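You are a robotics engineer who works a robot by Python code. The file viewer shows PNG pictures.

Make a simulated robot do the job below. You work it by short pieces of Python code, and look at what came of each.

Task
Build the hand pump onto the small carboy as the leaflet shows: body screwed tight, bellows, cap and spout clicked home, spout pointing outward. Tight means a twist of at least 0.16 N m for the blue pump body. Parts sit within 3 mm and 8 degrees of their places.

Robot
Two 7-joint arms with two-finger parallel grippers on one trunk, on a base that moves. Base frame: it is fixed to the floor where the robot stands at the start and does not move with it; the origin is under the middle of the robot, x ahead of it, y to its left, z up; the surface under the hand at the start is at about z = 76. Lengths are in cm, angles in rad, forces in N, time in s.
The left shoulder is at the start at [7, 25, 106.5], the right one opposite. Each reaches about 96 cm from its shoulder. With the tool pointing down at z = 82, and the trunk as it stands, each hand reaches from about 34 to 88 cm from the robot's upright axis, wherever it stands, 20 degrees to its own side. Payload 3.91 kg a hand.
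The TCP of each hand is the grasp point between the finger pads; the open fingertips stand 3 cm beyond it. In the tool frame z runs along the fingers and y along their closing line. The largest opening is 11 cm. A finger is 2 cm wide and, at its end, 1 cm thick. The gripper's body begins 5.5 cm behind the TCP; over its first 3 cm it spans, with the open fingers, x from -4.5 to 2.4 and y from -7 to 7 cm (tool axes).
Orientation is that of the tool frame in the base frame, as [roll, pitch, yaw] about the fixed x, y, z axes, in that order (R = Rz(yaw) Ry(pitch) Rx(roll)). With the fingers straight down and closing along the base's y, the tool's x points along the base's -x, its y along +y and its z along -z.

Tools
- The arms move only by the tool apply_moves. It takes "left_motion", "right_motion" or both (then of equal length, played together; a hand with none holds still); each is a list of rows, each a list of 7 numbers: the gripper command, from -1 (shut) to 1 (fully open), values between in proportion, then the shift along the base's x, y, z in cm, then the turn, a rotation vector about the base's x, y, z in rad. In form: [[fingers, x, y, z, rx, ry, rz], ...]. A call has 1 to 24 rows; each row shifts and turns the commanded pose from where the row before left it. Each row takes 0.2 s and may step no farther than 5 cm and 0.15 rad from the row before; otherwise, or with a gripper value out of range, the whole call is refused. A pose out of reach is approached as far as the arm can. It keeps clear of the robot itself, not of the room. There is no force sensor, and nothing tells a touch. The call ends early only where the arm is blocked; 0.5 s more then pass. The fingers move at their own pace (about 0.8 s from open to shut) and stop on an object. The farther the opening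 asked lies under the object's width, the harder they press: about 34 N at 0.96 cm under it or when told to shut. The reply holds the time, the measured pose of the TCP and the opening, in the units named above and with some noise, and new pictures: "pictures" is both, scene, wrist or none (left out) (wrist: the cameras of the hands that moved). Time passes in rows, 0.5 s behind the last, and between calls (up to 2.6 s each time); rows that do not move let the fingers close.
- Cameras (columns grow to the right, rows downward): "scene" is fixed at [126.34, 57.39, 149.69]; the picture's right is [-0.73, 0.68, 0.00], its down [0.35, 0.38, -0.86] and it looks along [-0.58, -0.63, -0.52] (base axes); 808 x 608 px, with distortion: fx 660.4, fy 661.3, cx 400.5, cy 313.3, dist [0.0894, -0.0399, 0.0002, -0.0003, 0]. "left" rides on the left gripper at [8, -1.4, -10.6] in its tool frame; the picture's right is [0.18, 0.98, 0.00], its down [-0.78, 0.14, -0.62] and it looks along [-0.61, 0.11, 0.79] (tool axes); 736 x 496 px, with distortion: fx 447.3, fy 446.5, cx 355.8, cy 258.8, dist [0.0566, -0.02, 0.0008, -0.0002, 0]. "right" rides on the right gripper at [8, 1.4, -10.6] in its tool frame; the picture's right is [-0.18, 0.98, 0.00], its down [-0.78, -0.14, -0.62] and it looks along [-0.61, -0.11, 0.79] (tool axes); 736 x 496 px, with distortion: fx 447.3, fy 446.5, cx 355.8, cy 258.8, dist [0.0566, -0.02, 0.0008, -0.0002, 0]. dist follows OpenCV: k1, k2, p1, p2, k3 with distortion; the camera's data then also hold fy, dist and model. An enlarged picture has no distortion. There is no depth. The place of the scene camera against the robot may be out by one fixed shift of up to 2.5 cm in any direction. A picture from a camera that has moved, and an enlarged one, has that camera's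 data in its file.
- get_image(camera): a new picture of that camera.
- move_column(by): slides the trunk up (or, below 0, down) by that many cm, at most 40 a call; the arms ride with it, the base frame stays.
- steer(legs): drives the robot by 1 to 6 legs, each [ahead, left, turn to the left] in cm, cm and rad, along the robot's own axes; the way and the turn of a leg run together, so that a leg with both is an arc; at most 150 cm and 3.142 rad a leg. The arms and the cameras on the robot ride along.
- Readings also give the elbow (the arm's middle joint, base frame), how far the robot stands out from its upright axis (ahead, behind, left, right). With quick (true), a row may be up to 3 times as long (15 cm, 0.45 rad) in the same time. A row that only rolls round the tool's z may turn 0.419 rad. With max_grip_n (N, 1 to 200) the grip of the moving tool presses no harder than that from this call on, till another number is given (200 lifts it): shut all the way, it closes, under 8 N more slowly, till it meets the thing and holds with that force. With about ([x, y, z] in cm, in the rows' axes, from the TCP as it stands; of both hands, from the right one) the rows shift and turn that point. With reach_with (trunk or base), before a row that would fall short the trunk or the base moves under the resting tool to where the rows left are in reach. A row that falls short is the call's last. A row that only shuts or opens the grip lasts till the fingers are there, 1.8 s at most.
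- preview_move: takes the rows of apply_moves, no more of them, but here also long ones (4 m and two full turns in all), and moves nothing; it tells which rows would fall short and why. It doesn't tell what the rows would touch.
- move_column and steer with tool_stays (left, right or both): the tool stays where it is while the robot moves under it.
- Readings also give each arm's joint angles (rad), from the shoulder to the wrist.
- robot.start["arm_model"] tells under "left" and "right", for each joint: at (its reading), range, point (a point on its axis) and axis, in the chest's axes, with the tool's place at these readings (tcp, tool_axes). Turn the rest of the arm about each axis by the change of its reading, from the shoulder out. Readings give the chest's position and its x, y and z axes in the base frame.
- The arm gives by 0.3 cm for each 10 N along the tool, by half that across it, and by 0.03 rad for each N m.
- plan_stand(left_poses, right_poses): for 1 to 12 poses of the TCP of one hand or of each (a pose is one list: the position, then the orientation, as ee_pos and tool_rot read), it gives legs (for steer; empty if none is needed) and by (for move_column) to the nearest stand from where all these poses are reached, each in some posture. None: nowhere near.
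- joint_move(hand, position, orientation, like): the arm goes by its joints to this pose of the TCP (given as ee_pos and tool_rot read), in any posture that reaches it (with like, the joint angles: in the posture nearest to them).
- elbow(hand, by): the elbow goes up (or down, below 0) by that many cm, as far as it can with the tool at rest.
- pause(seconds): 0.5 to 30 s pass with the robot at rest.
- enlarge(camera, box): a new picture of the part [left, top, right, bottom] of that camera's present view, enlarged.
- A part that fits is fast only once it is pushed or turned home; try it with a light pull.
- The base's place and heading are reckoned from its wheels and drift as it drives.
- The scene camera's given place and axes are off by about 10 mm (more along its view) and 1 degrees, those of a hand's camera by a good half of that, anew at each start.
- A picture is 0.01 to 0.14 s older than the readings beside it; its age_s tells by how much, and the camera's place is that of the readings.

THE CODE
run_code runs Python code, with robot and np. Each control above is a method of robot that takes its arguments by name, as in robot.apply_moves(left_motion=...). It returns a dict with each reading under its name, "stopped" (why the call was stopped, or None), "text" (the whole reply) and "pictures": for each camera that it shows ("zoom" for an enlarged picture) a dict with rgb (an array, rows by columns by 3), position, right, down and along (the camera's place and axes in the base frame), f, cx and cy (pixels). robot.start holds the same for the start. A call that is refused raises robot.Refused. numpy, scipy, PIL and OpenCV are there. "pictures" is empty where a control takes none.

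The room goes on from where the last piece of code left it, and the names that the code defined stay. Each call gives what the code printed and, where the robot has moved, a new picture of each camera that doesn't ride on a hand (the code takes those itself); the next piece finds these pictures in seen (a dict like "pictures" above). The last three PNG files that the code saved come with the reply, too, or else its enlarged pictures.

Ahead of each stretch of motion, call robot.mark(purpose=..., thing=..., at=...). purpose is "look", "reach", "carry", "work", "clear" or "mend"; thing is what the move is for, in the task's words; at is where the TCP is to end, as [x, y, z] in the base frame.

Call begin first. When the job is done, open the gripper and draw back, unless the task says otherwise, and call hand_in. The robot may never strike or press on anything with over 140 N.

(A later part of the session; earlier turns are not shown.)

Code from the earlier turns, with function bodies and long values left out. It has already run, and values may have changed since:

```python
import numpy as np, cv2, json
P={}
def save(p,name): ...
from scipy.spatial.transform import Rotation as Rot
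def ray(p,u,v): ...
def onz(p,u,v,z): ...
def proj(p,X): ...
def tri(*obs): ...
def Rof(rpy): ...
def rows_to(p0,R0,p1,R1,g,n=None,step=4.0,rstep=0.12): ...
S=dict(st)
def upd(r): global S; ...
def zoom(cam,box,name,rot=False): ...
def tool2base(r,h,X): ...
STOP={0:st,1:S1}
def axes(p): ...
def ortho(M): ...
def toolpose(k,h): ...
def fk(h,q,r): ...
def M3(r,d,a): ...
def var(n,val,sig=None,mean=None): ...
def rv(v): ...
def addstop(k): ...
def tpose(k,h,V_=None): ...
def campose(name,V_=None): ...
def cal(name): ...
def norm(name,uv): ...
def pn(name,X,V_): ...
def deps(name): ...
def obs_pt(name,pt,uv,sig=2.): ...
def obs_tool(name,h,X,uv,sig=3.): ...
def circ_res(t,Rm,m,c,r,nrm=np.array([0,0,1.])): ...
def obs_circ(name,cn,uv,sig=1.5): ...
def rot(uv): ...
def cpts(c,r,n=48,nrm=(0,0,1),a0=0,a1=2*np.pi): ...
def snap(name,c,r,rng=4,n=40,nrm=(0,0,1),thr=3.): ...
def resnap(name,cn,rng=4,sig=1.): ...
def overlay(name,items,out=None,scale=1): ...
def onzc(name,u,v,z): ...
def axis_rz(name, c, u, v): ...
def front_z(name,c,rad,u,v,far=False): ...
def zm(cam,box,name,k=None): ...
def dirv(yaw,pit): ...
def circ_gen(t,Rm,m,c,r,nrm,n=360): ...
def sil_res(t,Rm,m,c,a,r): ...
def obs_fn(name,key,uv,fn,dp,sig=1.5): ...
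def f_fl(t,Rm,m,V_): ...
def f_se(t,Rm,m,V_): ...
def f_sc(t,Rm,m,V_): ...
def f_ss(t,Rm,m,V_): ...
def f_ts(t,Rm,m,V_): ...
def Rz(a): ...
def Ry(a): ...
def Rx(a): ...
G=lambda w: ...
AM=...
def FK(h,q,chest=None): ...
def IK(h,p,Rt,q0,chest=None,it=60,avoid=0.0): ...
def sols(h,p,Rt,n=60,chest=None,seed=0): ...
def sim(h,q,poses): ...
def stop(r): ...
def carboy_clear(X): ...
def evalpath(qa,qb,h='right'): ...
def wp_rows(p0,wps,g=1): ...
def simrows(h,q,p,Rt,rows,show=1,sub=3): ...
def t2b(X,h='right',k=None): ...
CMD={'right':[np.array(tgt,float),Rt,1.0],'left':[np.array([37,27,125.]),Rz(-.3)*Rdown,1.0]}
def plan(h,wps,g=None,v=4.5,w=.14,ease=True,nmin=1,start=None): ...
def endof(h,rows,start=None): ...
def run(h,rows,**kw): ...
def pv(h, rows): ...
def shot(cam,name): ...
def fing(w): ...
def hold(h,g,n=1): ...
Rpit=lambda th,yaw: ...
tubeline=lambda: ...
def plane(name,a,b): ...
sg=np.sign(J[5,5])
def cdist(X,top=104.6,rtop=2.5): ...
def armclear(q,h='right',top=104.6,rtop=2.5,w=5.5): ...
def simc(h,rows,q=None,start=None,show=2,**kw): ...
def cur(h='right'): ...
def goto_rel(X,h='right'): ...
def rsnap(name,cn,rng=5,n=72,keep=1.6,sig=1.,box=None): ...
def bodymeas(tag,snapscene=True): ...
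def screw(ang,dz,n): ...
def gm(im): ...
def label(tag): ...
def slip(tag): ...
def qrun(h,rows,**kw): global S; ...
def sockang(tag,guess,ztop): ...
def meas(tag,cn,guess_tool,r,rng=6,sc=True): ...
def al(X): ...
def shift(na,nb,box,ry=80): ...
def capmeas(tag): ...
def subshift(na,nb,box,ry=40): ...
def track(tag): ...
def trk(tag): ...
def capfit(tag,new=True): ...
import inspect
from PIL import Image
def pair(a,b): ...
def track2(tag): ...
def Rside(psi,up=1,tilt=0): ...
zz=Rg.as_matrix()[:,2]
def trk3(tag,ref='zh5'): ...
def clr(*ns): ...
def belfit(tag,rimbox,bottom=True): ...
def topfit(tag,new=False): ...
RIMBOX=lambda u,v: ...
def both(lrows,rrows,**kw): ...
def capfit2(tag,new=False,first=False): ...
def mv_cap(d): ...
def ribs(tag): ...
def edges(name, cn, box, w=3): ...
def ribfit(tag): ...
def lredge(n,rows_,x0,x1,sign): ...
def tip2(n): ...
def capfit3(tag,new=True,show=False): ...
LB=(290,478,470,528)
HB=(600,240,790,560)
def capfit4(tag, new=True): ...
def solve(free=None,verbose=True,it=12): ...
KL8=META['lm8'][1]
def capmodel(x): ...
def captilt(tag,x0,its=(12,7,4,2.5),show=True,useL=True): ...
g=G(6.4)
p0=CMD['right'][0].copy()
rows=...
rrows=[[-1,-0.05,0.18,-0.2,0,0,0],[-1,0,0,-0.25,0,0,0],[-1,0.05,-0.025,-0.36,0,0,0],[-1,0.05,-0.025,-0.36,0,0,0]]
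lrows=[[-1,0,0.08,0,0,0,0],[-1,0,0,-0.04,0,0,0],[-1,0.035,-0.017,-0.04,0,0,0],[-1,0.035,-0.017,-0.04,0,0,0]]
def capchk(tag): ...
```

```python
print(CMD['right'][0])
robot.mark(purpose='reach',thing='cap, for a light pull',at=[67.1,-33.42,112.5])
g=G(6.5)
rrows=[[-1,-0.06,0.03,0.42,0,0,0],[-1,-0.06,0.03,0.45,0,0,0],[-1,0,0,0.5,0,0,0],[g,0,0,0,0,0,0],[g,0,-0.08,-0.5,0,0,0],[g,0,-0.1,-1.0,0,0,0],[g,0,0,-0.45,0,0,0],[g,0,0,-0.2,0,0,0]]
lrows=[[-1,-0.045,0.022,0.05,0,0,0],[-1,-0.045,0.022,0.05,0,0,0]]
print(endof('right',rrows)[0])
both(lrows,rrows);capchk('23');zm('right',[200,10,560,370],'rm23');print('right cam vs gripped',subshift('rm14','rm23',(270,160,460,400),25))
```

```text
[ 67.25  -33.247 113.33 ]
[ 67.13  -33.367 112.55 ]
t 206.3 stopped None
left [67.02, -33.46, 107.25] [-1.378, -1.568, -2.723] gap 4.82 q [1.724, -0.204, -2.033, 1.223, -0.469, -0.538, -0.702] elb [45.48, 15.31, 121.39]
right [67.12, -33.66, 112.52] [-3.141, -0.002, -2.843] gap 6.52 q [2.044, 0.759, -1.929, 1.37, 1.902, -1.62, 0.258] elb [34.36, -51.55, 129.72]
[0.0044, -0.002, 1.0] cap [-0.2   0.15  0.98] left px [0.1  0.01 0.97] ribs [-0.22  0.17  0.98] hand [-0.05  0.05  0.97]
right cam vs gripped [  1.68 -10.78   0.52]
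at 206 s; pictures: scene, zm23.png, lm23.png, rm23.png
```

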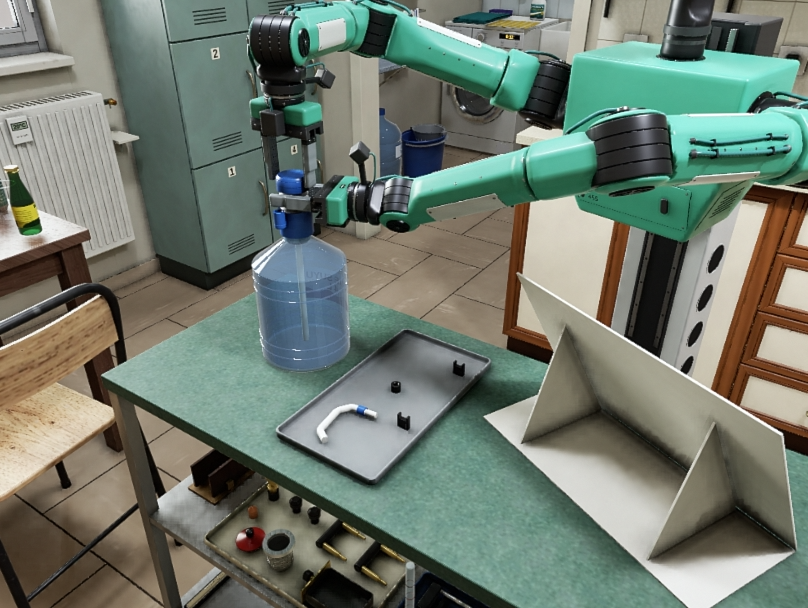

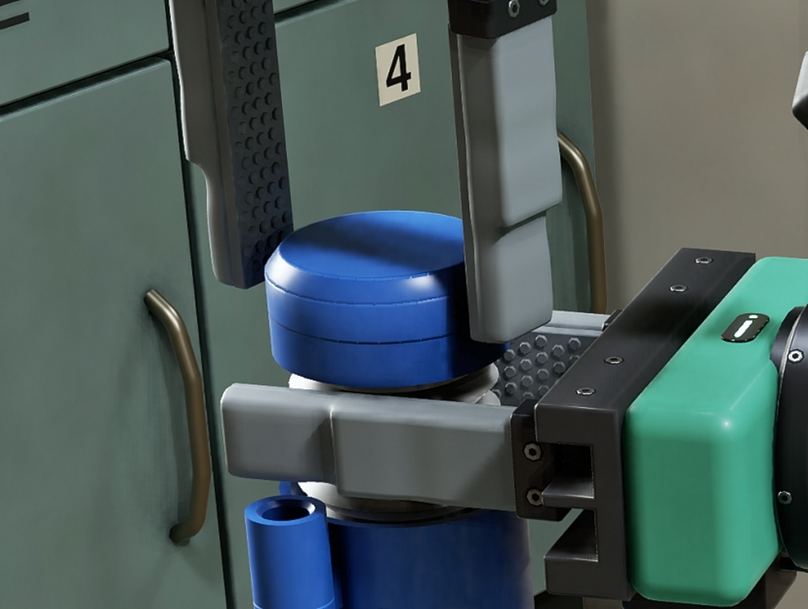

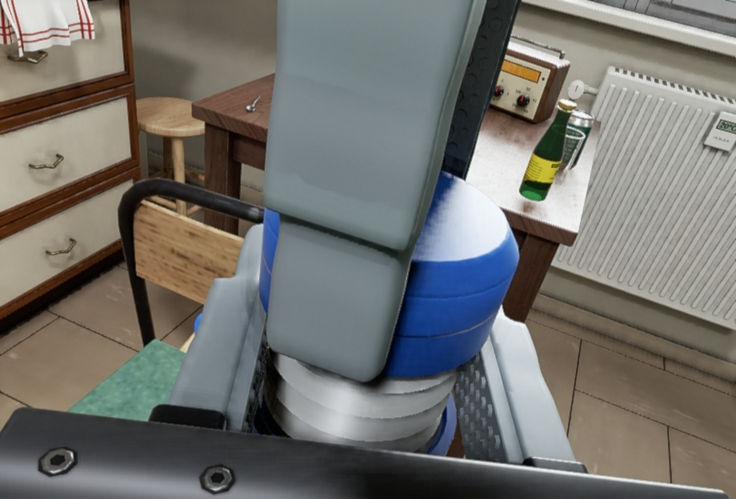

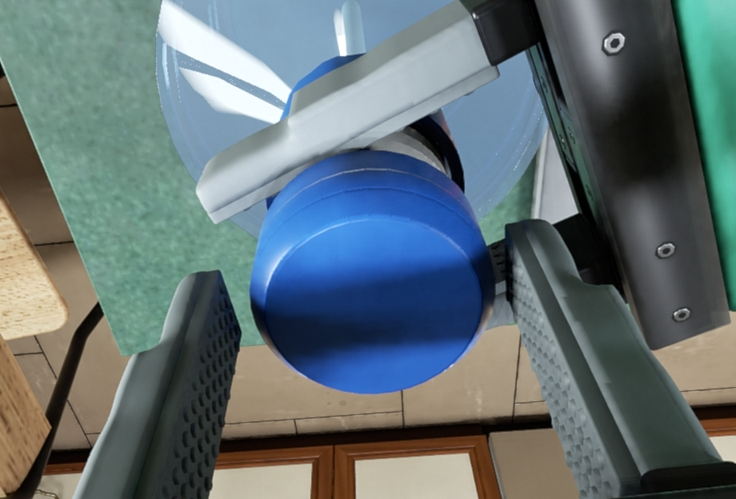

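```python
both([[G(6.4),0,0,0,0,0,0]]*2,[[G(6.5),-0.04,0.14,-0.1,0,0,0],[G(6.5),0,0,0,0,0,0]])
zm('scene',[245,140,345,225],'zm24');zm('right',[200,10,560,370],'rm24')
print('rib tip from fast place',tip2('zm24'),'cap',subshift('zm13','zm24',(262,290,440,392),28),S['chest axes'][2])
def capcx(n):
    A=P[n]['rgb'].astype(float);b=(A[...,2]>1.6*A[...,0]+10);r_=b[270:300];xs=[np.where(x[200:540])[0] for x in r_];return np.mean([(x.min()+x.max())/2+200 for x in xs])
print([round(capcx(n),1) for n in('rm6','rm14','rm23','rm24')])
```

```text
t 207.0 stopped None
left [67.01, -33.42, 107.2] [-1.827, -1.567, -2.276] gap 6.38 q [1.726, -0.204, -2.033, 1.225, -0.468, -0.538, -0.702] elb [45.53, 15.35, 121.58]
right [67.08, -33.45, 112.5] [-3.141, -0.002, -2.843] gap 6.52 q [2.042, 0.759, -1.927, 1.374, 1.901, -1.616, 0.264] elb [34.13, -50.85, 129.29]
rib tip from fast place [-0.13 -0.03] cap [-0.11  0.1   0.88] [0.0045, -0.002, 1.0]
[np.float64(353.4), np.float64(353.2), np.float64(356.2), np.float64(351.0)]
at 207 s; pictures: scene, zm24.png, rm24.png
```

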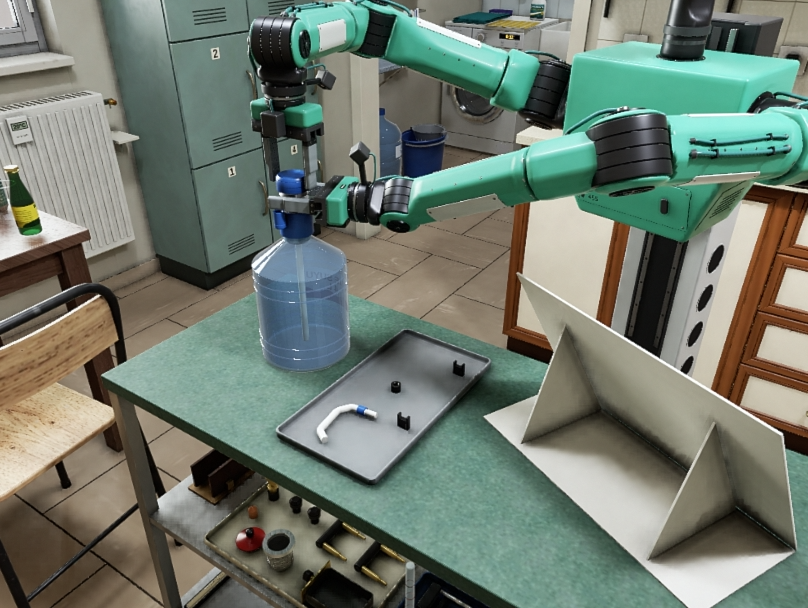

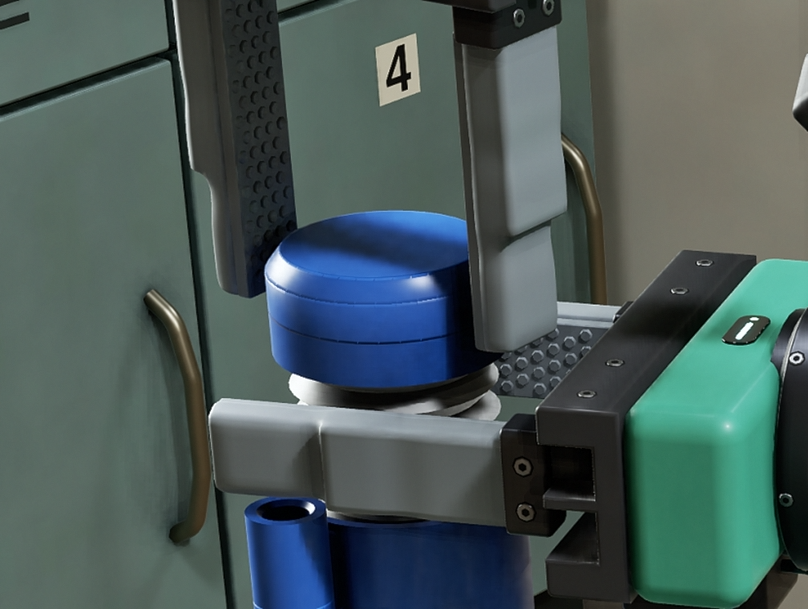

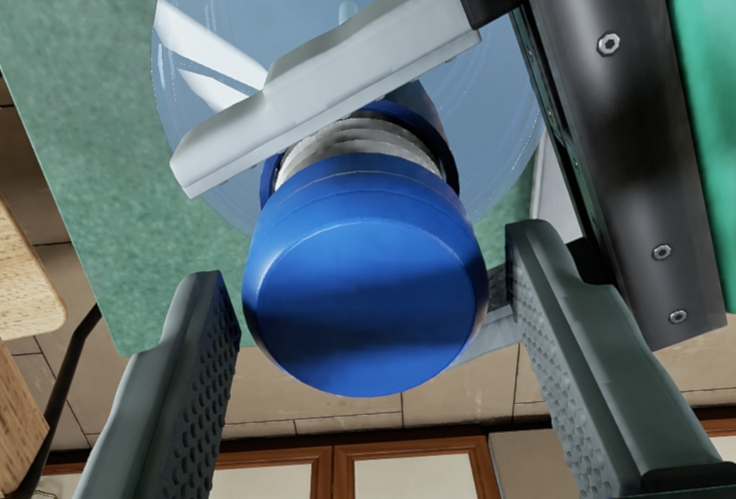

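```python
robot.mark(purpose='work',thing='light pull on cap and bellows',at=[67.1,-33.42,112.8])
qrun('right',[[-1,0,0,0,0,0,0]],max_grip_n=1);zm('scene',[245,140,345,225],'zm25');print(S['right_finger_gap'],'rib',tip2('zm25'),'cap',subshift('zm13','zm25',(262,290,440,392),28))
qrun('right',[[-1,0,0,0.15,0,0,0]]*2);zm('scene',[245,140,345,225],'zm26')
print(S['right_finger_gap'],'rib',tip2('zm26'),'cap',subshift('zm13','zm26',(262,290,440,392),28),'finger',subshift('zm25','zm26',(470,30,560,260),25),S['chest axes'][2])
```

```text
t 208.7 None [67.1, -33.46, 112.45] q7 0.262 err [ 0.01  -0.233  0.   ] [ 0.     0.004 -0.001]
5.48 rib [ 0.13 -0.02] cap [0.13 0.07 0.88]
t 209.7 None [67.15, -33.47, 112.64] q7 0.265 err [ 0.06  -0.243 -0.11 ] [-0.003  0.001 -0.001]
5.48 rib [ 0.03 -0.06] cap [0.15 0.04 0.88] finger [ 0.62 -6.28  0.96] [0.0049, -0.0022, 1.0]
at 210 s; pictures: scene, zm25.png, zm26.png
```

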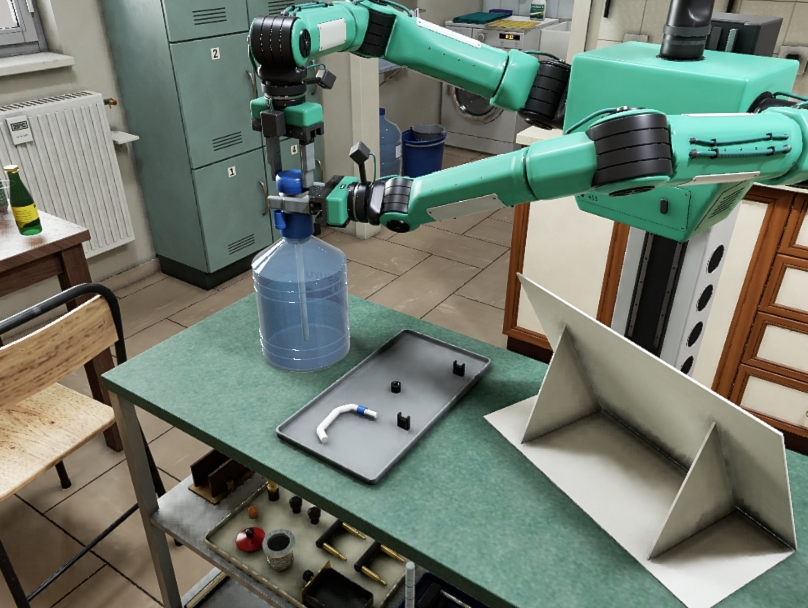

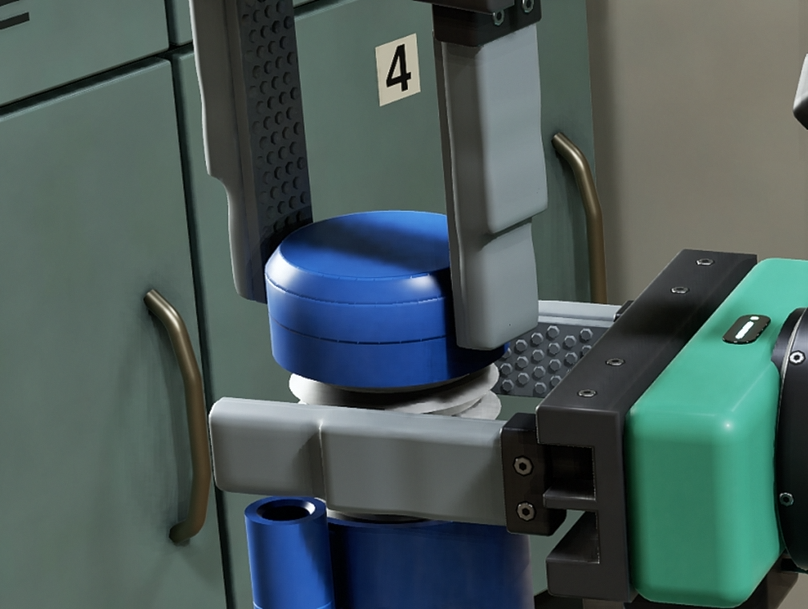

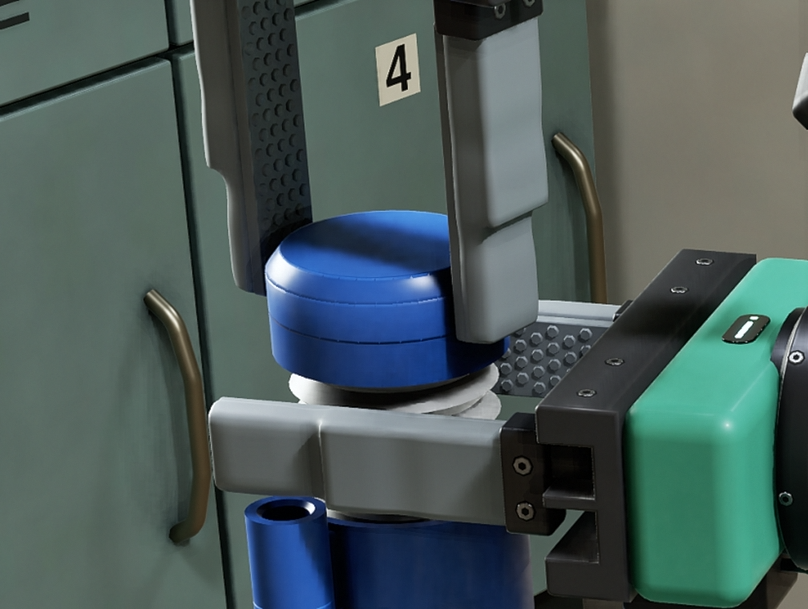

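```python
zm('scene',[295,385,395,460],'zs1')
e1=np.array([0.95,0.31,0]);e1/=np.linalg.norm(e1);e2=np.array([-e1[1],e1[0],0]);Z=np.array([0,0,1.])
pe=np.array([71.55,-7.35,77.1])
RH=np.array([(0,0),(0,4.8),(1.84,6.6),(7.56,6.46),(9.0,4.2)])
pts=pe+RH[:,:1]*e1-RH[:,1:]*e2
line=np.vstack([np.linspace(pts[i],pts[i+1],8) for i in range(4)])
overlay('zs1',[line],'o1')
sa=np.radians(13);E1=np.array([np.cos(sa),np.sin(sa),0]);E2=-Z
Rinst=Rot.from_matrix(np.c_[E1,E2,np.cross(E1,E2)]@np.c_[e1,e2,Z].T)
sock=np.array([70.97,-32.52,105.8])
def grasp(side,lean,rg=3.15):
    z=-Z*np.cos(lean)+e1*np.sin(lean);x=side*(e1*np.cos(lean)+Z*np.sin(lean));R_=Rot.from_matrix(np.c_[x,np.cross(z,x),z])
    tipc=pe+rg*e1-6.57*e2;tipc[2]=76.37+0.08+abs(np.sin(lean));p=tipc-3*z
    pi=sock-[0,0,2.25]+Rinst.apply(p-pe);return p,R_,pi,Rinst*R_
for side in(-1,1):
    for lean in(0,12,25):
        p,R_,pi,Ri=grasp(side,np.radians(lean))
        a=sols('right',p,R_,25);b=sols('right',pi,Ri,40)
        print('side',side,'lean',lean,p.round(1),pi.round(1))
        for q,el,m in [s for s in a if s[1][2]>100][:2]: print('     pick',q.round(2),el.round(0),round(m,2))
        for q,el,m in [s for s in b if s[1][2]>112][:4]: print('     inst',q.round(2),el.round(0),round(m,2),armclear(q,'right',111.2,2.9,1.2))
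print(AM['right']['rg'].round(2).tolist())
```

```text
side -1 lean 0 [ 76.6 -12.6  79.4] [ 73.5 -29.5 110.1]
     pick [ 1.29  0.2  -1.51  0.78  1.38 -1.38  0.27] [ 45. -31. 106.] 0.6
     pick [ 1.14  0.16 -1.09  0.78  1.   -1.54  0.21] [ 44. -30. 101.] 0.47
side -1 lean 12 [ 76.  -12.8  79.6] [ 72.9 -29.5 110.1]
     pick [ 1.24  0.34 -1.45  1.06  1.21 -1.23  0.43] [ 44. -37. 104.] 0.74
     pick [ 1.19  0.34 -1.36  1.06  1.14 -1.27  0.41] [ 43. -36. 103.] 0.73
side -1 lean 25 [ 75.4 -13.   79.6] [ 72.2 -29.7 110.1]
     pick [ 1.13  0.45 -1.36  1.27  0.97 -1.09  0.55] [ 41. -41. 101.] 0.85
     pick [ 1.3   0.46 -1.65  1.27 -2.01  0.95 -2.49] [ 43. -41. 107.] 0.51
side 1 lean 0 [ 76.6 -12.6  79.4] [ 73.5 -29.5 110.1]
     pick [ 1.31  0.2  -1.55  0.78 -1.73  1.37  0.28] [ 45. -31. 106.] 0.6
     pick [ 1.61  0.06 -2.48  0.78 -0.8   1.02  0.16] [ 47. -26. 117.] 0.09
side 1 lean 12 [ 76.  -12.8  79.6] [ 72.9 -29.5 110.1]
     pick [ 1.19  0.33 -1.35  1.06 -2.01  1.28  0.41] [ 43. -36. 103.] 0.73
     inst [ 1.93  0.32 -2.32  1.49 -2.41  1.96  0.61] [ 44. -36. 129.] 0.05 [ 9.2  4.1 14.6  3.3]
     inst [ 1.93  0.32 -2.31  1.49 -2.43  1.97  0.6 ] [ 44. -36. 129.] 0.04 [ 9.   4.1 14.6  3.3]
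side 1 lean 25 [ 75.4 -13.   79.6] [ 72.2 -29.7 110.1]
     pick [ 1.26  0.46 -1.58  1.27 -2.05  0.98  0.63] [ 42. -41. 105.] 0.82
[[-1.15, 2.97], [-0.4, 2.57], [-2.57, 2.57], [0.03, 2.51], [-2.86, 2.86], [-2.01, 2.01], [-3.0, 3.0]]
at 210 s; pictures: zs1.png, o1.png
```

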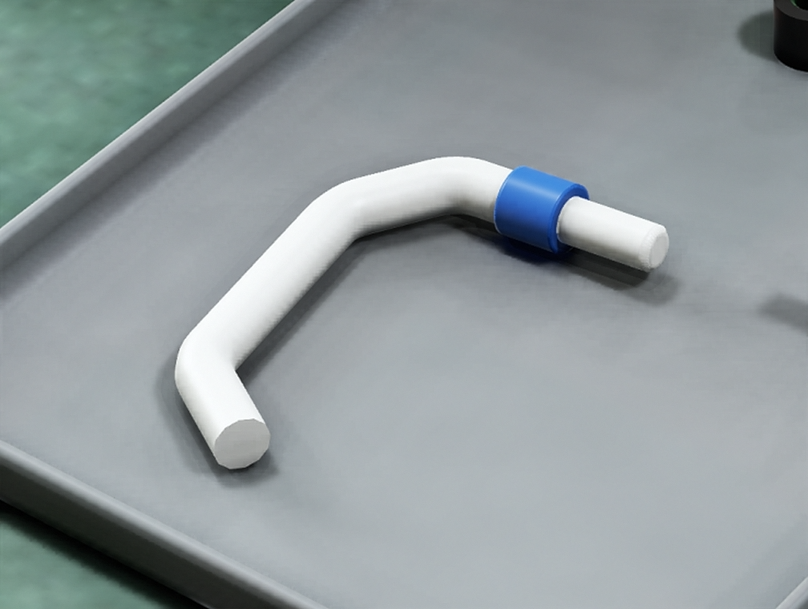

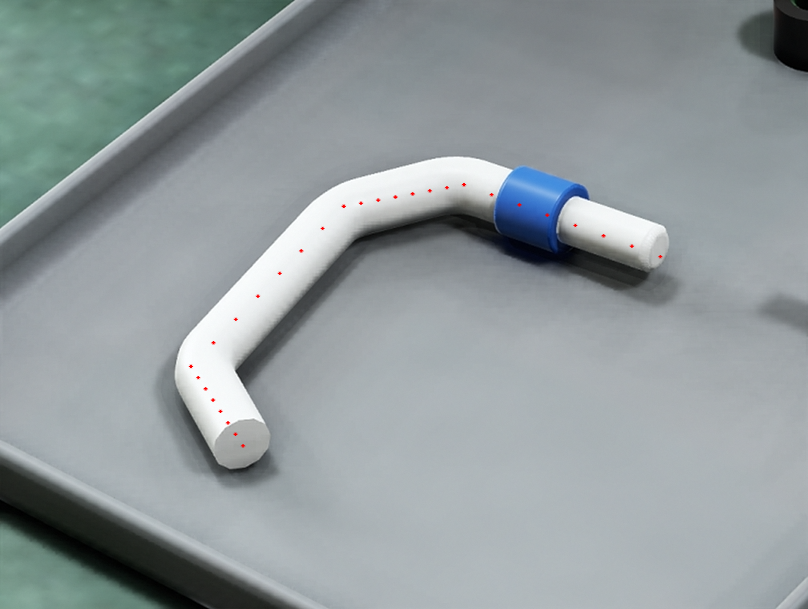

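```python
for side in(-1,1):
    for lean in(0,12,25):
        p,R_,pi,Ri=grasp(side,np.radians(lean))
        b=sols('right',pi,Ri,150,seed=1)
        print('side',side,'lean',lean,len(b),Ri.as_matrix()[:,2].round(2),Ri.as_matrix()[:,0].round(2))
        seen_=[]
        for q,el,m in b:
            key=(round(el[2]/8),np.sign(q[5]))
            if key in seen_: continue
            seen_.append(key);print('     inst',q.round(2),el.round(0),round(m,2),armclear(q,'right',111.2,2.9,1.2))
```

```text
side -1 lean 0 18 [ 0.22 -0.97 -0.  ] [-0.97 -0.22 -0.  ]
     inst [ 0.87 -0.06 -0.3   1.29 -1.42 -1.68 -0.57] [ 39. -22.  92.] 0.32 [8.6 6.3 8.2 3.3]
     inst [ 0.84 -0.15 -0.17  1.29 -1.55 -1.59 -0.58] [ 38. -19.  92.] 0.25 [10.   6.3  8.2  3.3]
     inst [ 0.84 -0.16 -0.16  1.29  1.59  1.58  2.57] [ 38. -19.  92.] 0.24 [9.5 6.3 8.2 3.3]
     inst [ 0.92  0.07 -0.49  1.29  1.92  1.83  2.61] [ 40. -27.  94.] 0.18 [6.6 6.3 8.2 3.3]
     inst [ 1.98  0.12 -2.55  1.29 -2.05  1.92 -2.46] [ 44. -29. 131.] 0.01 [11.   6.3  8.2  3.3]
side -1 lean 12 24 [ 0.42 -0.91  0.  ] [-0.91 -0.42  0.  ]
     inst [ 0.79  0.04 -0.38  1.49 -1.22 -1.6  -0.63] [ 37. -26.  90.] 0.4 [8.2 5.1 7.  3.3]
     inst [ 0.77 -0.02 -0.31  1.49  1.85  1.54  2.49] [ 36. -24.  89.] 0.38 [8.6 5.1 7.  3.3]
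     inst [ 0.9   0.22 -0.65  1.49  2.17  1.81  2.61] [ 39. -33.  93.] 0.2 [5.7 5.1 7.  3.3]
     inst [ 0.91  0.23 -0.66  1.49 -0.96 -1.82 -0.52] [ 39. -33.  94.] 0.19 [6.1 5.1 7.  3.3]
     inst [ 2.    0.25 -2.45  1.49 -2.28  1.88 -2.46] [ 43. -34. 131.] 0.11 [10.2  5.1  7.   3.3]
side -1 lean 25 31 [ 0.62 -0.79  0.  ] [-0.79 -0.62  0.  ]
     inst [ 0.74  0.16 -0.44  1.67  2.14  1.52  2.46] [ 35. -31.  88.] 0.49 [7.6 3.7 5.8 3.4]
     inst [ 0.7   0.08 -0.36  1.67 -1.06 -1.44 -0.72] [ 35. -28.  87.] 0.49 [8.8 3.7 5.8 3.4]
     inst [ 0.9   0.39 -0.76  1.67  2.41  1.74  2.66] [ 38. -39.  94.] 0.26 [5.7 3.7 5.8 3.4]
     inst [ 1.07  0.51 -1.03  1.67 -0.52 -1.87 -0.31] [ 39. -43. 100.] 0.14 [7.9 3.7 5.8 3.4]
     inst [ 1.9   0.47 -2.21  1.67  0.46 -1.89  0.52] [ 42. -42. 127.] 0.12 [8.6 3.7 5.8 3.4]
     inst [ 2.06  0.33 -2.47  1.67 -2.45  1.77 -2.43] [ 42. -37. 133.] 0.09 [10.1  3.7  5.8  3.4]
     inst [ 1.18  0.56 -1.19  1.67  2.76  1.92  2.94] [ 40. -45. 104.] 0.06 [6.7 3.7 5.8 3.4]
     inst [ 1.74  0.55 -1.98  1.67  0.26 -1.95  0.35] [ 42. -44. 122.] 0.06 [7.6 3.7 5.8 3.4]
side 1 lean 0 21 [ 0.22 -0.97 -0.  ] [0.97 0.22 0.  ]
     inst [ 0.88 -0.03 -0.35  1.29 -1.37 -1.72  2.58] [ 39. -23.  92.] 0.28 [ 8.1  5.4 15.6  3.3]
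     inst [ 0.85 -0.12 -0.21  1.29 -1.5  -1.62  2.57] [ 38. -20.  92.] 0.28 [ 9.5  5.4 15.6  3.3]
     inst [ 0.84 -0.15 -0.18  1.29  1.6   1.59 -0.58] [ 38. -19.  92.] 0.25 [ 9.4  5.4 15.6  3.3]
     inst [ 0.89  0.   -0.39  1.29  1.82  1.76 -0.55] [ 39. -24.  93.] 0.25 [ 7.3  5.4 15.6  3.3]
     inst [ 1.96  0.16 -2.48  1.29 -2.12  1.96  0.66] [ 44. -30. 130.] 0.05 [10.4  5.4 15.6  3.3]
side 1 lean 12 25 [ 0.42 -0.91  0.  ] [0.91 0.42 0.  ]
     inst [ 0.78 -0.   -0.33  1.49 -1.27 -1.56  2.49] [ 37. -24.  89.] 0.4 [ 8.7  4.1 14.6  3.3]
     inst [ 0.8   0.06 -0.41  1.49  1.94  1.63 -0.63] [ 37. -27.  90.] 0.38 [ 7.5  4.1 14.6  3.3]
     inst [ 0.88  0.2  -0.61  1.49  2.13  1.79 -0.55] [ 39. -32.  93.] 0.22 [ 5.9  4.1 14.6  3.3]
     inst [ 0.93  0.26 -0.71  1.49 -0.91 -1.85  2.64] [ 39. -34.  94.] 0.16 [ 5.9  4.1 14.6  3.3]
     inst [ 2.    0.25 -2.44  1.49  0.85 -1.89 -2.47] [ 43. -34. 131.] 0.11 [10.1  4.1 14.6  3.3]
     inst [ 1.97  0.28 -2.39  1.49 -2.34  1.92  0.65] [ 43. -35. 130.] 0.09 [ 9.7  4.1 14.6  3.3]
side 1 lean 25 25 [ 0.62 -0.79  0.  ] [0.79 0.62 0.  ]
     inst [ 0.75  0.18 -0.47  1.67  2.17  1.54 -0.66] [ 35. -32.  89.] 0.47 [ 7.3  2.7 13.4  3.4]
     inst [ 0.8   0.27 -0.59  1.67 -0.88 -1.63  2.55] [ 36. -35.  91.] 0.38 [ 7.2  2.7 13.4  3.4]
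     inst [ 0.86  0.34 -0.69  1.67  2.35  1.7  -0.53] [ 37. -37.  93.] 0.31 [ 5.9  2.7 13.4  3.4]
     inst [ 0.96  0.44 -0.86  1.67 -0.65 -1.8   2.72] [ 38. -41.  96.] 0.21 [ 7.1  2.7 13.4  3.4]
     inst [ 1.94  0.45 -2.27  1.67 -2.63  1.87  0.56] [ 42. -41. 128.] 0.14 [ 8.9  2.7 13.4  3.4]
     inst [ 2.03  0.36 -2.43  1.67  0.66 -1.79 -2.46] [ 42. -38. 132.] 0.14 [ 9.9  2.7 13.4  3.4]
     inst [ 1.1   0.53 -1.08  1.67 -0.47 -1.89  2.87] [ 39. -44. 101.] 0.12 [ 8.1  2.7 13.4  3.4]
     inst [ 2.07  0.32 -2.49  1.67 -2.43  1.76  0.72] [ 42. -36. 133.] 0.07 [10.3  2.7 13.4  3.4]
at 210 s; pictures: none, as the robot has not moved
```

```python
LEAN=np.radians(8)
pg,Rgp,pi,Ri=grasp(-1,LEAN)
zg=Rgp.as_matrix()[:,2]
pl=CMD['left'][0].copy();pr=CMD['right'][0].copy()
Rpark=Rside(np.radians(-40),1,np.radians(15))
lrows=[[G(6.4),0,0,0,0,0,0]]+plan('left',[(pl-4*zz,None),(pl-9*zz+[0,0,1.5],None),(np.array([55,-12,121.]),Rside(np.radians(-50),1,np.radians(7))),(np.array([49,3,132.]),Rpark)],g=G(7),v=4.6)
g=G(6.5)
up=plan('right',[(pr+[0,0,4.0],None)],g=g,v=1.2)
st=endof('right',up)
go=plan('right',[(np.array([71,-27,116.5]),None),(np.array([76,-16.5,105.]),Rgp),(pg-7.0*zg,None)],g=G(2.6),v=4.3,start=st)
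rrows=[[g,0,0,0,0,0,0]]+up+[[g,0,0,0,0,0,0]]*1+go
print(len(lrows),len(up),len(go),pg,pg-7*zg)
n=max(len(lrows),len(rrows));ql=np.array(S['left_joint angles']);qr=np.array(S['right_joint angles']);el_=CMD['left'];er_=CMD['right']
def hull(h,q):
    x,Rm,J,Pn=FK(h,q);pts=[(x+Rm@[0,y,z],1.2) for y in(-3.8,3.8) for z in(-3,0,3)]+[(x+Rm@[0,y,-7.5],3.2) for y in(-5,0,5)]+[(x+Rm@[9,0,-11.5],2.5),(x+Rm@[0,0,-13],4)]
    pts+=[(Pn[5]+(Pn[3]-Pn[5])*s,5) for s in np.linspace(0,1,9)];return pts,Pn
for i in range(n):
    if i<len(lrows): ql,_,_=simrows('left',ql,el_[0],el_[1],[lrows[i]],show=0);el_=endof('left',[lrows[i]],el_)
    if i<len(rrows): qr,_,_=simrows('right',qr,er_[0],er_[1],[rrows[i]],show=0);er_=endof('right',[rrows[i]],er_)
    A,Pl=hull('left',ql);B,Pr=hull('right',qr)
    print(i,el_[0].round(0),Pl[3].round(0),er_[0].round(0),Pr[3].round(0),'arm gap',round(min(np.linalg.norm(a-b)-ra-rb for a,ra in A for b,rb in B),1),armclear(qr,'right',111.2,2.9,6.5 if i<8 else 3))
print(ql.round(2),qr.round(2))
pad=lambda r_:r_+[[r_[-1][0],0,0,0,0,0,0]]*(n-len(r_))
print(robot.preview_move(left_motion=pad(lrows),right_motion=pad(rrows))['text'])
```

```text
13 5 12 [ 76.186 -12.748  79.56 ] [ 75.26  -13.05   86.492]
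0 [ 67. -33. 107.] [ 46.  15. 121.] [ 67. -33. 113.] [ 35. -51. 129.] arm gap 0.3 [15.6  7.  11.6  1.2]
1 [ 66. -31. 107.] [ 46.  17. 122.] [ 67. -33. 113.] [ 35. -51. 130.] arm gap 1.7 [16.2  7.7 12.1  1.3]
2 [ 63. -28. 108.] [ 46.  21. 124.] [ 67. -33. 114.] [ 35. -51. 130.] arm gap 1.8 [17.1  8.6 13.   1.3]
3 [ 61. -24. 110.] [ 46.  24. 127.] [ 67. -33. 115.] [ 35. -51. 130.] arm gap 3.3 [18.   9.6 13.9  1.8]
4 [ 59. -21. 112.] [ 44.  26. 131.] [ 67. -33. 116.] [ 35. -50. 131.] arm gap 6.3 [18.9 10.6 14.9  2.5]
5 [ 58. -18. 115.] [ 43.  29. 135.] [ 67. -33. 117.] [ 35. -50. 131.] arm gap 9.3 [19.3 11.  15.3  2.9]
6 [ 56. -15. 118.] [ 40.  32. 138.] [ 67. -33. 117.] [ 35. -50. 131.] arm gap 10.5 [19.3 11.  15.3  2.9]
7 [ 55. -12. 121.] [ 37.  34. 141.] [ 68. -31. 117.] [ 36. -49. 131.] arm gap 12.2 [19.1 11.  14.8  2.5]
8 [ 54.  -9. 124.] [ 33.  37. 144.] [ 70. -28. 117.] [ 38. -46. 131.] arm gap 13.9 [18.7 10.9 14.4  2.8]
9 [ 52.  -5. 126.] [ 29.  39. 147.] [ 72. -25. 116.] [ 40. -43. 131.] arm gap 16.1 [17.9 10.1 13.7  5.4]
10 [ 51.  -2. 129.] [ 24.  41. 149.] [ 74. -22. 113.] [ 41. -41. 130.] arm gap 19.0 [16.1  8.9 12.1  8.4]
11 [ 50.   2. 131.] [ 18.  43. 151.] [ 75. -19. 110.] [ 42. -40. 129.] arm gap 21.1 [13.9  8.3 10.7 11.1]
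12 [ 49.   3. 132.] [ 16.  44. 151.] [ 76. -17. 107.] [ 43. -39. 127.] arm gap 21.9 [11.6  8.8  9.9 11.6]
13 [ 49.   3. 132.] [ 16.  44. 151.] [ 76. -16. 103.] [ 44. -39. 126.] arm gap 21.7 [ 9.2  9.6  9.9 10.3]
14 [ 49.   3. 132.] [ 16.  44. 151.] [ 76. -15. 100.] [ 44. -38. 124.] arm gap 22.1 [ 6.5 10.2 10.8 10. ]
15 [ 49.   3. 132.] [ 16.  44. 151.] [ 76. -14.  96.] [ 45. -37. 122.] arm gap 22.8 [ 3.9  8.1 10.9 10.6]
16 [ 49.   3. 132.] [ 16.  44. 151.] [ 76. -13.  92.] [ 45. -37. 120.] arm gap 24.1 [ 1.9  6.4  8.7 11. ]
17 [ 49.   3. 132.] [ 16.  44. 151.] [ 75. -13.  88.] [ 46. -36. 118.] arm gap 25.5 [ 1.   6.2  7.3 11.2]
18 [ 49.   3. 132.] [ 16.  44. 151.] [ 75. -13.  86.] [ 46. -36. 117.] arm gap 26.1 [ 1.   5.7  7.  11.1]
[ 2.93  0.52 -2.38  2.27  0.56 -0.34 -1.03] [ 1.61  0.32 -1.99  1.12  1.73 -1.1   0.45]
every row is in reach
at 210 s; pictures: scene
```

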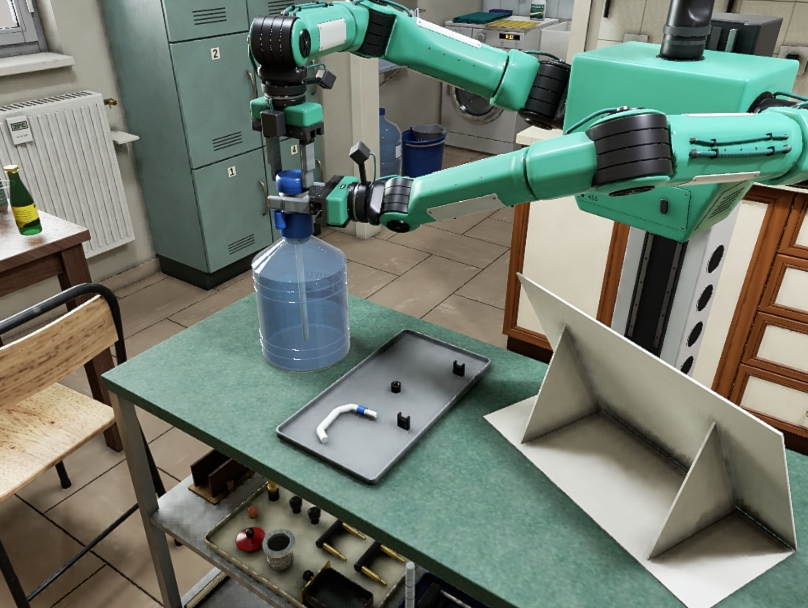

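```python
for k in(46,47,48,52,53,59,60,61,62):
    r=STOP[k];print(k,r['right_ee_pos'],r['right_joint angles'],r['right_elbow'])
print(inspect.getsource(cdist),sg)
def manifold(h,p,R_,q0,chest=None,n=14,step=.17):
    q,e,el=IK(h,p,R_,q0,chest,200);out=[q]
    for sgn in(1,-1):
        qq=q.copy();last=None
        for i in range(n):
            J=FK(h,qq,chest)[2];v=np.linalg.svd(J)[2][-1]
            v=v*np.sign(v[2])*sgn if last is None else v*np.sign(v@last);last=v
            qq,e,el=IK(h,p,R_,qq+step*v,chest,50)
            if e>.05: break
            out.append(qq.copy())
    return sorted(out,key=lambda q:q[2])
for lean in(0,8):
    p,R_,_,_=grasp(-1,np.radians(lean));z_=R_.as_matrix()[:,2]
    for d in(0,7,14):
        print('lean',lean,'above',d,[ (round(q[2],1),FK('right',q)[3][3].round(0).tolist(),float(armclear(q,'right',111.2,2.9,3)[0])) for q in manifold('right',p-d*z_,R_,[1.24,0.34,-1.45,1.06,1.21,-1.23,0.43],step=.5,n=5)])
```

```text
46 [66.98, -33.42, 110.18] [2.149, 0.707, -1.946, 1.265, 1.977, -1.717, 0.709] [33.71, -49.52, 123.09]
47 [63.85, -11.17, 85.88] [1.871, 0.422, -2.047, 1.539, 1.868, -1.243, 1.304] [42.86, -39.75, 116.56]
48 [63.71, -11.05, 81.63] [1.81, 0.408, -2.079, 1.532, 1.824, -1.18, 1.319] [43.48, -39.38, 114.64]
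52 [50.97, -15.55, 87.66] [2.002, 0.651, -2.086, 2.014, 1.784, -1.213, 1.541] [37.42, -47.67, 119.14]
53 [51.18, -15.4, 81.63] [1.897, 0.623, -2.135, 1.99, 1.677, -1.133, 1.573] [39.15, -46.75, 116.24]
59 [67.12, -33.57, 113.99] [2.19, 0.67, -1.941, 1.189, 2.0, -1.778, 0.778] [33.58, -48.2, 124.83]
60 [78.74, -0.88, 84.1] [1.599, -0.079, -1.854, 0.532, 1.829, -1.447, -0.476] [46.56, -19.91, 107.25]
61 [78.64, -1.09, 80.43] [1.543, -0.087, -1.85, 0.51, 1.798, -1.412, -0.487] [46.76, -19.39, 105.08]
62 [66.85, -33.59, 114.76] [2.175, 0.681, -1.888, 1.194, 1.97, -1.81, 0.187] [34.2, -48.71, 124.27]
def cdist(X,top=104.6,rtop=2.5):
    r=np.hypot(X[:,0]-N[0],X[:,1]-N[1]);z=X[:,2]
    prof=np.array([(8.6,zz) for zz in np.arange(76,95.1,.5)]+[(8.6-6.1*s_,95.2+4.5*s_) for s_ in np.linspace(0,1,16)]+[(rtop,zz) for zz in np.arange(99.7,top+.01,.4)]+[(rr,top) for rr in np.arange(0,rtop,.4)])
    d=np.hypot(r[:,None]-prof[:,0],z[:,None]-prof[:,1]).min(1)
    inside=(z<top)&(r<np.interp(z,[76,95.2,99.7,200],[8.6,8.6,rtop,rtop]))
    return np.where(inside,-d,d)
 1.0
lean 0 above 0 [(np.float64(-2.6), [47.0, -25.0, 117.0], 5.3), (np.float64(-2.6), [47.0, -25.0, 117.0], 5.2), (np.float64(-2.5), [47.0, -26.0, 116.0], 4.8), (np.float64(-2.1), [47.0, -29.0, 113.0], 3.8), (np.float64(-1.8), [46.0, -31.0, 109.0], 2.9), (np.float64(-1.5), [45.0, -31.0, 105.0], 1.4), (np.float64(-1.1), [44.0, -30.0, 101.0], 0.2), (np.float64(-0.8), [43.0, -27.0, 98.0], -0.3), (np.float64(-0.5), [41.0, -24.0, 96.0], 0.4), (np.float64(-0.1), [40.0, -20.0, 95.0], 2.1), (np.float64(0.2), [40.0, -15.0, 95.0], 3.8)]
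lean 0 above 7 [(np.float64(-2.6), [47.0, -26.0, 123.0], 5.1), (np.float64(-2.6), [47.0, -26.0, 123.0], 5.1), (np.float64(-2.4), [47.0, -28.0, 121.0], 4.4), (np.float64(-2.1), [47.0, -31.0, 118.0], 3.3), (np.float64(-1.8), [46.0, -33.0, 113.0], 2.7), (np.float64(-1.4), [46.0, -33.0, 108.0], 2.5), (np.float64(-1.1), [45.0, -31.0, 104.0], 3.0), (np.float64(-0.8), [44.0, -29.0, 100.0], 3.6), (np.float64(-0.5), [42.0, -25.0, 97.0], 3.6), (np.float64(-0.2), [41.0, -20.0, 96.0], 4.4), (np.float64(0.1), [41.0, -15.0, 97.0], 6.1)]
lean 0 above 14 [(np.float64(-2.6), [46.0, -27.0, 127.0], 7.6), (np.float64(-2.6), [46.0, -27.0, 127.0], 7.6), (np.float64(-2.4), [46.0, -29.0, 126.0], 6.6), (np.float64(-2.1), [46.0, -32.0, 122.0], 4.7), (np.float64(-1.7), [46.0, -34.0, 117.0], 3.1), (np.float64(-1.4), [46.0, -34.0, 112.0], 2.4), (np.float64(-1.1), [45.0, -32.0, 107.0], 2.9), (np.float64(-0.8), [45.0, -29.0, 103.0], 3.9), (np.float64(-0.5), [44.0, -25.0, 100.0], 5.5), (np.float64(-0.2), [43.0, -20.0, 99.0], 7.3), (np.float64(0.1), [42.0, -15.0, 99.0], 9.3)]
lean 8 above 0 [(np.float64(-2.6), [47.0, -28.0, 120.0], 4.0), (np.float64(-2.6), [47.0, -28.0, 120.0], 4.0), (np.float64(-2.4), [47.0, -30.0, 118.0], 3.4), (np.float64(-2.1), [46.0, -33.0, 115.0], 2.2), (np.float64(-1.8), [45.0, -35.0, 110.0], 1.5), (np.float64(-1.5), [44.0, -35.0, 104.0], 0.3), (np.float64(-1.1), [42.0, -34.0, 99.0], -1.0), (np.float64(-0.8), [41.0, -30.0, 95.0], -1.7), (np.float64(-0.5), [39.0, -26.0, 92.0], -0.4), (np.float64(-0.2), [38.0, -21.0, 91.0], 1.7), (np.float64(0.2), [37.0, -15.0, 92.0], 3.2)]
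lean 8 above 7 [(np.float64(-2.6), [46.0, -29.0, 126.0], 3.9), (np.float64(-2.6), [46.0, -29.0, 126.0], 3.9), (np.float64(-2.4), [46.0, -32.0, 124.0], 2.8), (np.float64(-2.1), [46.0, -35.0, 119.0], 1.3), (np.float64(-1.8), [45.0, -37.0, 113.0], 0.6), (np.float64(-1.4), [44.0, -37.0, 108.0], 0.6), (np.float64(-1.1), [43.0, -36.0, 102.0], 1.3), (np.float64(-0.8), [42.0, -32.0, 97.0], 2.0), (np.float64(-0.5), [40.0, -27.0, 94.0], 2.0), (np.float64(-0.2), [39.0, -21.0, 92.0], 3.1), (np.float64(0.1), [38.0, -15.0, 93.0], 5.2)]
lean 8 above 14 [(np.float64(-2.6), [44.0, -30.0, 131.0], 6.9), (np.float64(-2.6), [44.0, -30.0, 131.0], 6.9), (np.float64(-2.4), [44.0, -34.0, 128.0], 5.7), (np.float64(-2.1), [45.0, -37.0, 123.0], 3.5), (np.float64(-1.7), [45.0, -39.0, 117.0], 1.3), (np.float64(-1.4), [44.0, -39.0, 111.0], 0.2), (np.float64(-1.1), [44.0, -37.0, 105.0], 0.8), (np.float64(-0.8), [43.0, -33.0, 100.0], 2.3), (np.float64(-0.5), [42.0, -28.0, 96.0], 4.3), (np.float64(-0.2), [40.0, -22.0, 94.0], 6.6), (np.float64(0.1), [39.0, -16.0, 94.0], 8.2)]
at 210 s; pictures: none, as the robot has not moved
```

```python
ch0=np.array(S['chest position'])
for name,dch in (('as is',[0,0,0]),('up5',[0,0,5]),('up9',[0,0,9]),('up13',[0,0,13]),('left15',[0,15,0]),('left15 up5',[0,15,5])):
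    for lean in(0,8):
        ch=ch0+dch;p,R_,pi_,Ri_=grasp(-1,np.radians(lean));z_=R_.as_matrix()[:,2];out=[]
        _S=S;S=dict(S);S['chest position']=ch
        for d in(0,7,14):
            M=manifold('right',p-d*z_,R_,[1.24,0.34,-1.45,1.06,1.21,-1.23,0.43],step=.3,n=7)
            c=[float(armclear(q,'right',111.2,2.9,3)[0]) for q in M if -2.25<q[2]<-1.6];out.append((min(c) if c else None,round(float(M[0][3]),2)))
        M=manifold('right',pi_,Ri_,[0.79,0.04,-0.38,1.49,-1.22,-1.6,-0.63],step=.2,n=10);rg=AM['right']['rg']
        b=max(M,key=lambda q:np.minimum(q-rg[:,0],rg[:,1]-q).min())
        print(name,'lean',lean,out,'inst',b.round(2),FK('right',b)[3][3].round(0),'q3 range',round(M[0][2],2),round(M[-1][2],2));S=_S
```

```text
as is lean 0 [(2.3, 0.78), (2.5, 0.88), (2.7, 0.93)] inst [ 0.86 -0.09 -0.26  1.29 -1.46 -1.65 -0.57] [ 39. -21.  92.] q3 range -0.75 0.17
as is lean 8 [(1.3, 0.98), (0.5, 1.12), (1.7, 1.21)] inst [ 0.82  0.02 -0.38  1.43 -1.27 -1.65 -0.61] [ 38. -25.  91.] q3 range -0.9 0.13
up5 lean 0 [(3.4, 0.66), (2.9, 0.81), (3.2, 0.9)] inst [ 0.79 -0.09 -0.26  1.26 -1.47 -1.65 -0.48] [ 37. -21.  95.] q3 range -0.79 0.18
up5 lean 8 [(1.9, 0.88), (0.8, 1.06), (1.3, 1.18)] inst [ 0.76  0.02 -0.39  1.39 -1.28 -1.64 -0.52] [ 36. -25.  94.] q3 range -0.95 0.15
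up9 lean 0 [(4.3, 0.51), (3.3, 0.74), (3.8, 0.86)] inst [ 0.75 -0.09 -0.26  1.22 -1.47 -1.64 -0.4 ] [ 36. -21.  98.] q3 range -0.83 0.2
up9 lean 8 [(2.4, 0.78), (1.1, 1.0), (1.9, 1.15)] inst [ 0.71  0.03 -0.4   1.36 -1.29 -1.62 -0.44] [ 35. -25.  96.] q3 range -1.0 0.16
up13 lean 0 [(5.4, 0.21), (3.9, 0.63), (4.4, 0.8)] inst [ 0.72 -0.09 -0.26  1.17 -1.48 -1.63 -0.31] [ 35. -21. 101.] q3 range -0.88 0.22
up13 lean 8 [(3.3, 0.65), (1.6, 0.92), (2.6, 1.1)] inst [ 0.67  0.03 -0.41  1.31 -1.3  -1.61 -0.35] [ 34. -25.  99.] q3 range -1.07 0.18
left15 lean 0 [(3.5, 0.85), (4.2, 0.95), (4.4, 0.99)] inst [ 0.82  0.11 -0.12  1.36 -1.31 -1.48 -0.6 ] [ 38. -14.  91.] q3 range -1.15 0.6
left15 lean 8 [(2.6, 1.03), (2.8, 1.16), (3.6, 1.24)] inst [ 0.76  0.14 -0.12  1.49 -1.2  -1.39 -0.67] [ 36. -15.  89.] q3 range -1.47 0.55
left15 up5 lean 0 [(4.4, 0.75), (4.6, 0.89), (4.8, 0.97)] inst [ 0.76  0.11 -0.13  1.33 -1.32 -1.47 -0.51] [ 36. -14.  94.] q3 range -1.25 0.62
left15 up5 lean 8 [(3.4, 0.94), (3.1, 1.11), (3.5, 1.22)] inst [ 0.69  0.14 -0.13  1.46 -1.21 -1.37 -0.57] [ 34. -16.  92.] q3 range -1.5 0.57
at 210 s; pictures: none, as the robot has not moved
```

```python
zm('scene',[220,0,600,260],'za1')
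im=P['za1']['rgb'].copy();c_=cal('za1')
for h in('right','left'):
    x,Rm,J,Pn=FK(h,np.array(S[h+'_joint angles']));n6=sg*J[3:,5]/30;wr=Pn[5];u=Pn[4]-wr;u/=np.linalg.norm(u)
    print(h,'wrist',wr.round(1),'n6',n6.round(2),'u',u.round(2),Pn.round(0).tolist())
    for ce,r_,col in [(wr+u*s_,4.8,(255,0,0)) for s_ in np.arange(0,36,6)]+[(wr+u*s_+4.2*n6,3.8,(255,255,0)) for s_ in np.arange(0,16,7)]+[(wr-3*n6,4.2,(0,0,255))]:
        uv=proj(c_,ce);d=(ce-c_['position'])@c_['along'];cv2.circle(im,(int(uv[0]),int(uv[1])),int(r_*c_['f']/d),col,1,cv2.LINE_AA)
Image.fromarray(im).save('o1.png')
p,R_,_,_=grasp(-1,0)
for d in(0,7):
    q=[q for q in manifold('right',p+[0,0,d],R_,[1.24,0.34,-1.45,1.06,1.21,-1.23,0.43],step=.2,n=10) if -2.1<q[2]<-1.8][0]
    x,Rm,J,Pn=FK('right',q);n6=sg*J[3:,5]/30;wr=Pn[5];u=Pn[4]-wr;u/=np.linalg.norm(u)
    print(q.round(2),'n6',n6.round(2),'core',min(cdist(np.array([wr+u*s_]),111.2,2.9)[0]-4.8 for s_ in np.arange(0,36,2)).round(1),'bulge',[(int(s_),(cdist(np.array([wr+u*s_+4.2*n6]),111.2,2.9)[0]-3.8).round(1)) for s_ in np.arange(0,16,2)])
```

```text
right wrist [ 66.6 -33.2 132.3] n6 [ 0.53 -0.85  0.01] u [-0.84 -0.53 -0.05] [[7.0, -18.0, 116.0], [7.0, -25.0, 116.0], [15.0, -33.0, 120.0], [34.0, -51.0, 130.0], [45.0, -47.0, 131.0], [67.0, -33.0, 132.0], [67.0, -33.0, 127.0]]
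left wrist [ 55.9 -17.7 107.8] n6 [ 0.63  0.44 -0.64] u [-0.23  0.89  0.39] [[7.0, 17.0, 116.0], [7.0, 25.0, 116.0], [19.0, 22.0, 118.0], [46.0, 15.0, 122.0], [50.0, 5.0, 118.0], [56.0, -18.0, 108.0], [59.0, -22.0, 108.0]]
[ 1.47  0.17 -2.01  0.78  1.84 -1.19  0.26] n6 [ 0.55 -0.84 -0.  ] core 4.5 bulge [(0, np.float64(9.0)), (2, np.float64(7.6)), (4, np.float64(6.4)), (6, np.float64(5.4)), (8, np.float64(4.7)), (10, np.float64(4.4)), (12, np.float64(4.1)), (14, np.float64(3.5))]
[ 1.58  0.21 -1.98  0.88  1.85 -1.27  0.31] n6 [ 0.58 -0.81 -0.  ] core 3.7 bulge [(0, np.float64(12.4)), (2, np.float64(11.5)), (4, np.float64(10.8)), (6, np.float64(9.2)), (8, np.float64(7.5)), (10, np.float64(5.9)), (12, np.float64(4.4)), (14, np.float64(3.0))]
at 210 s; pictures: za1.png, o1.png
```

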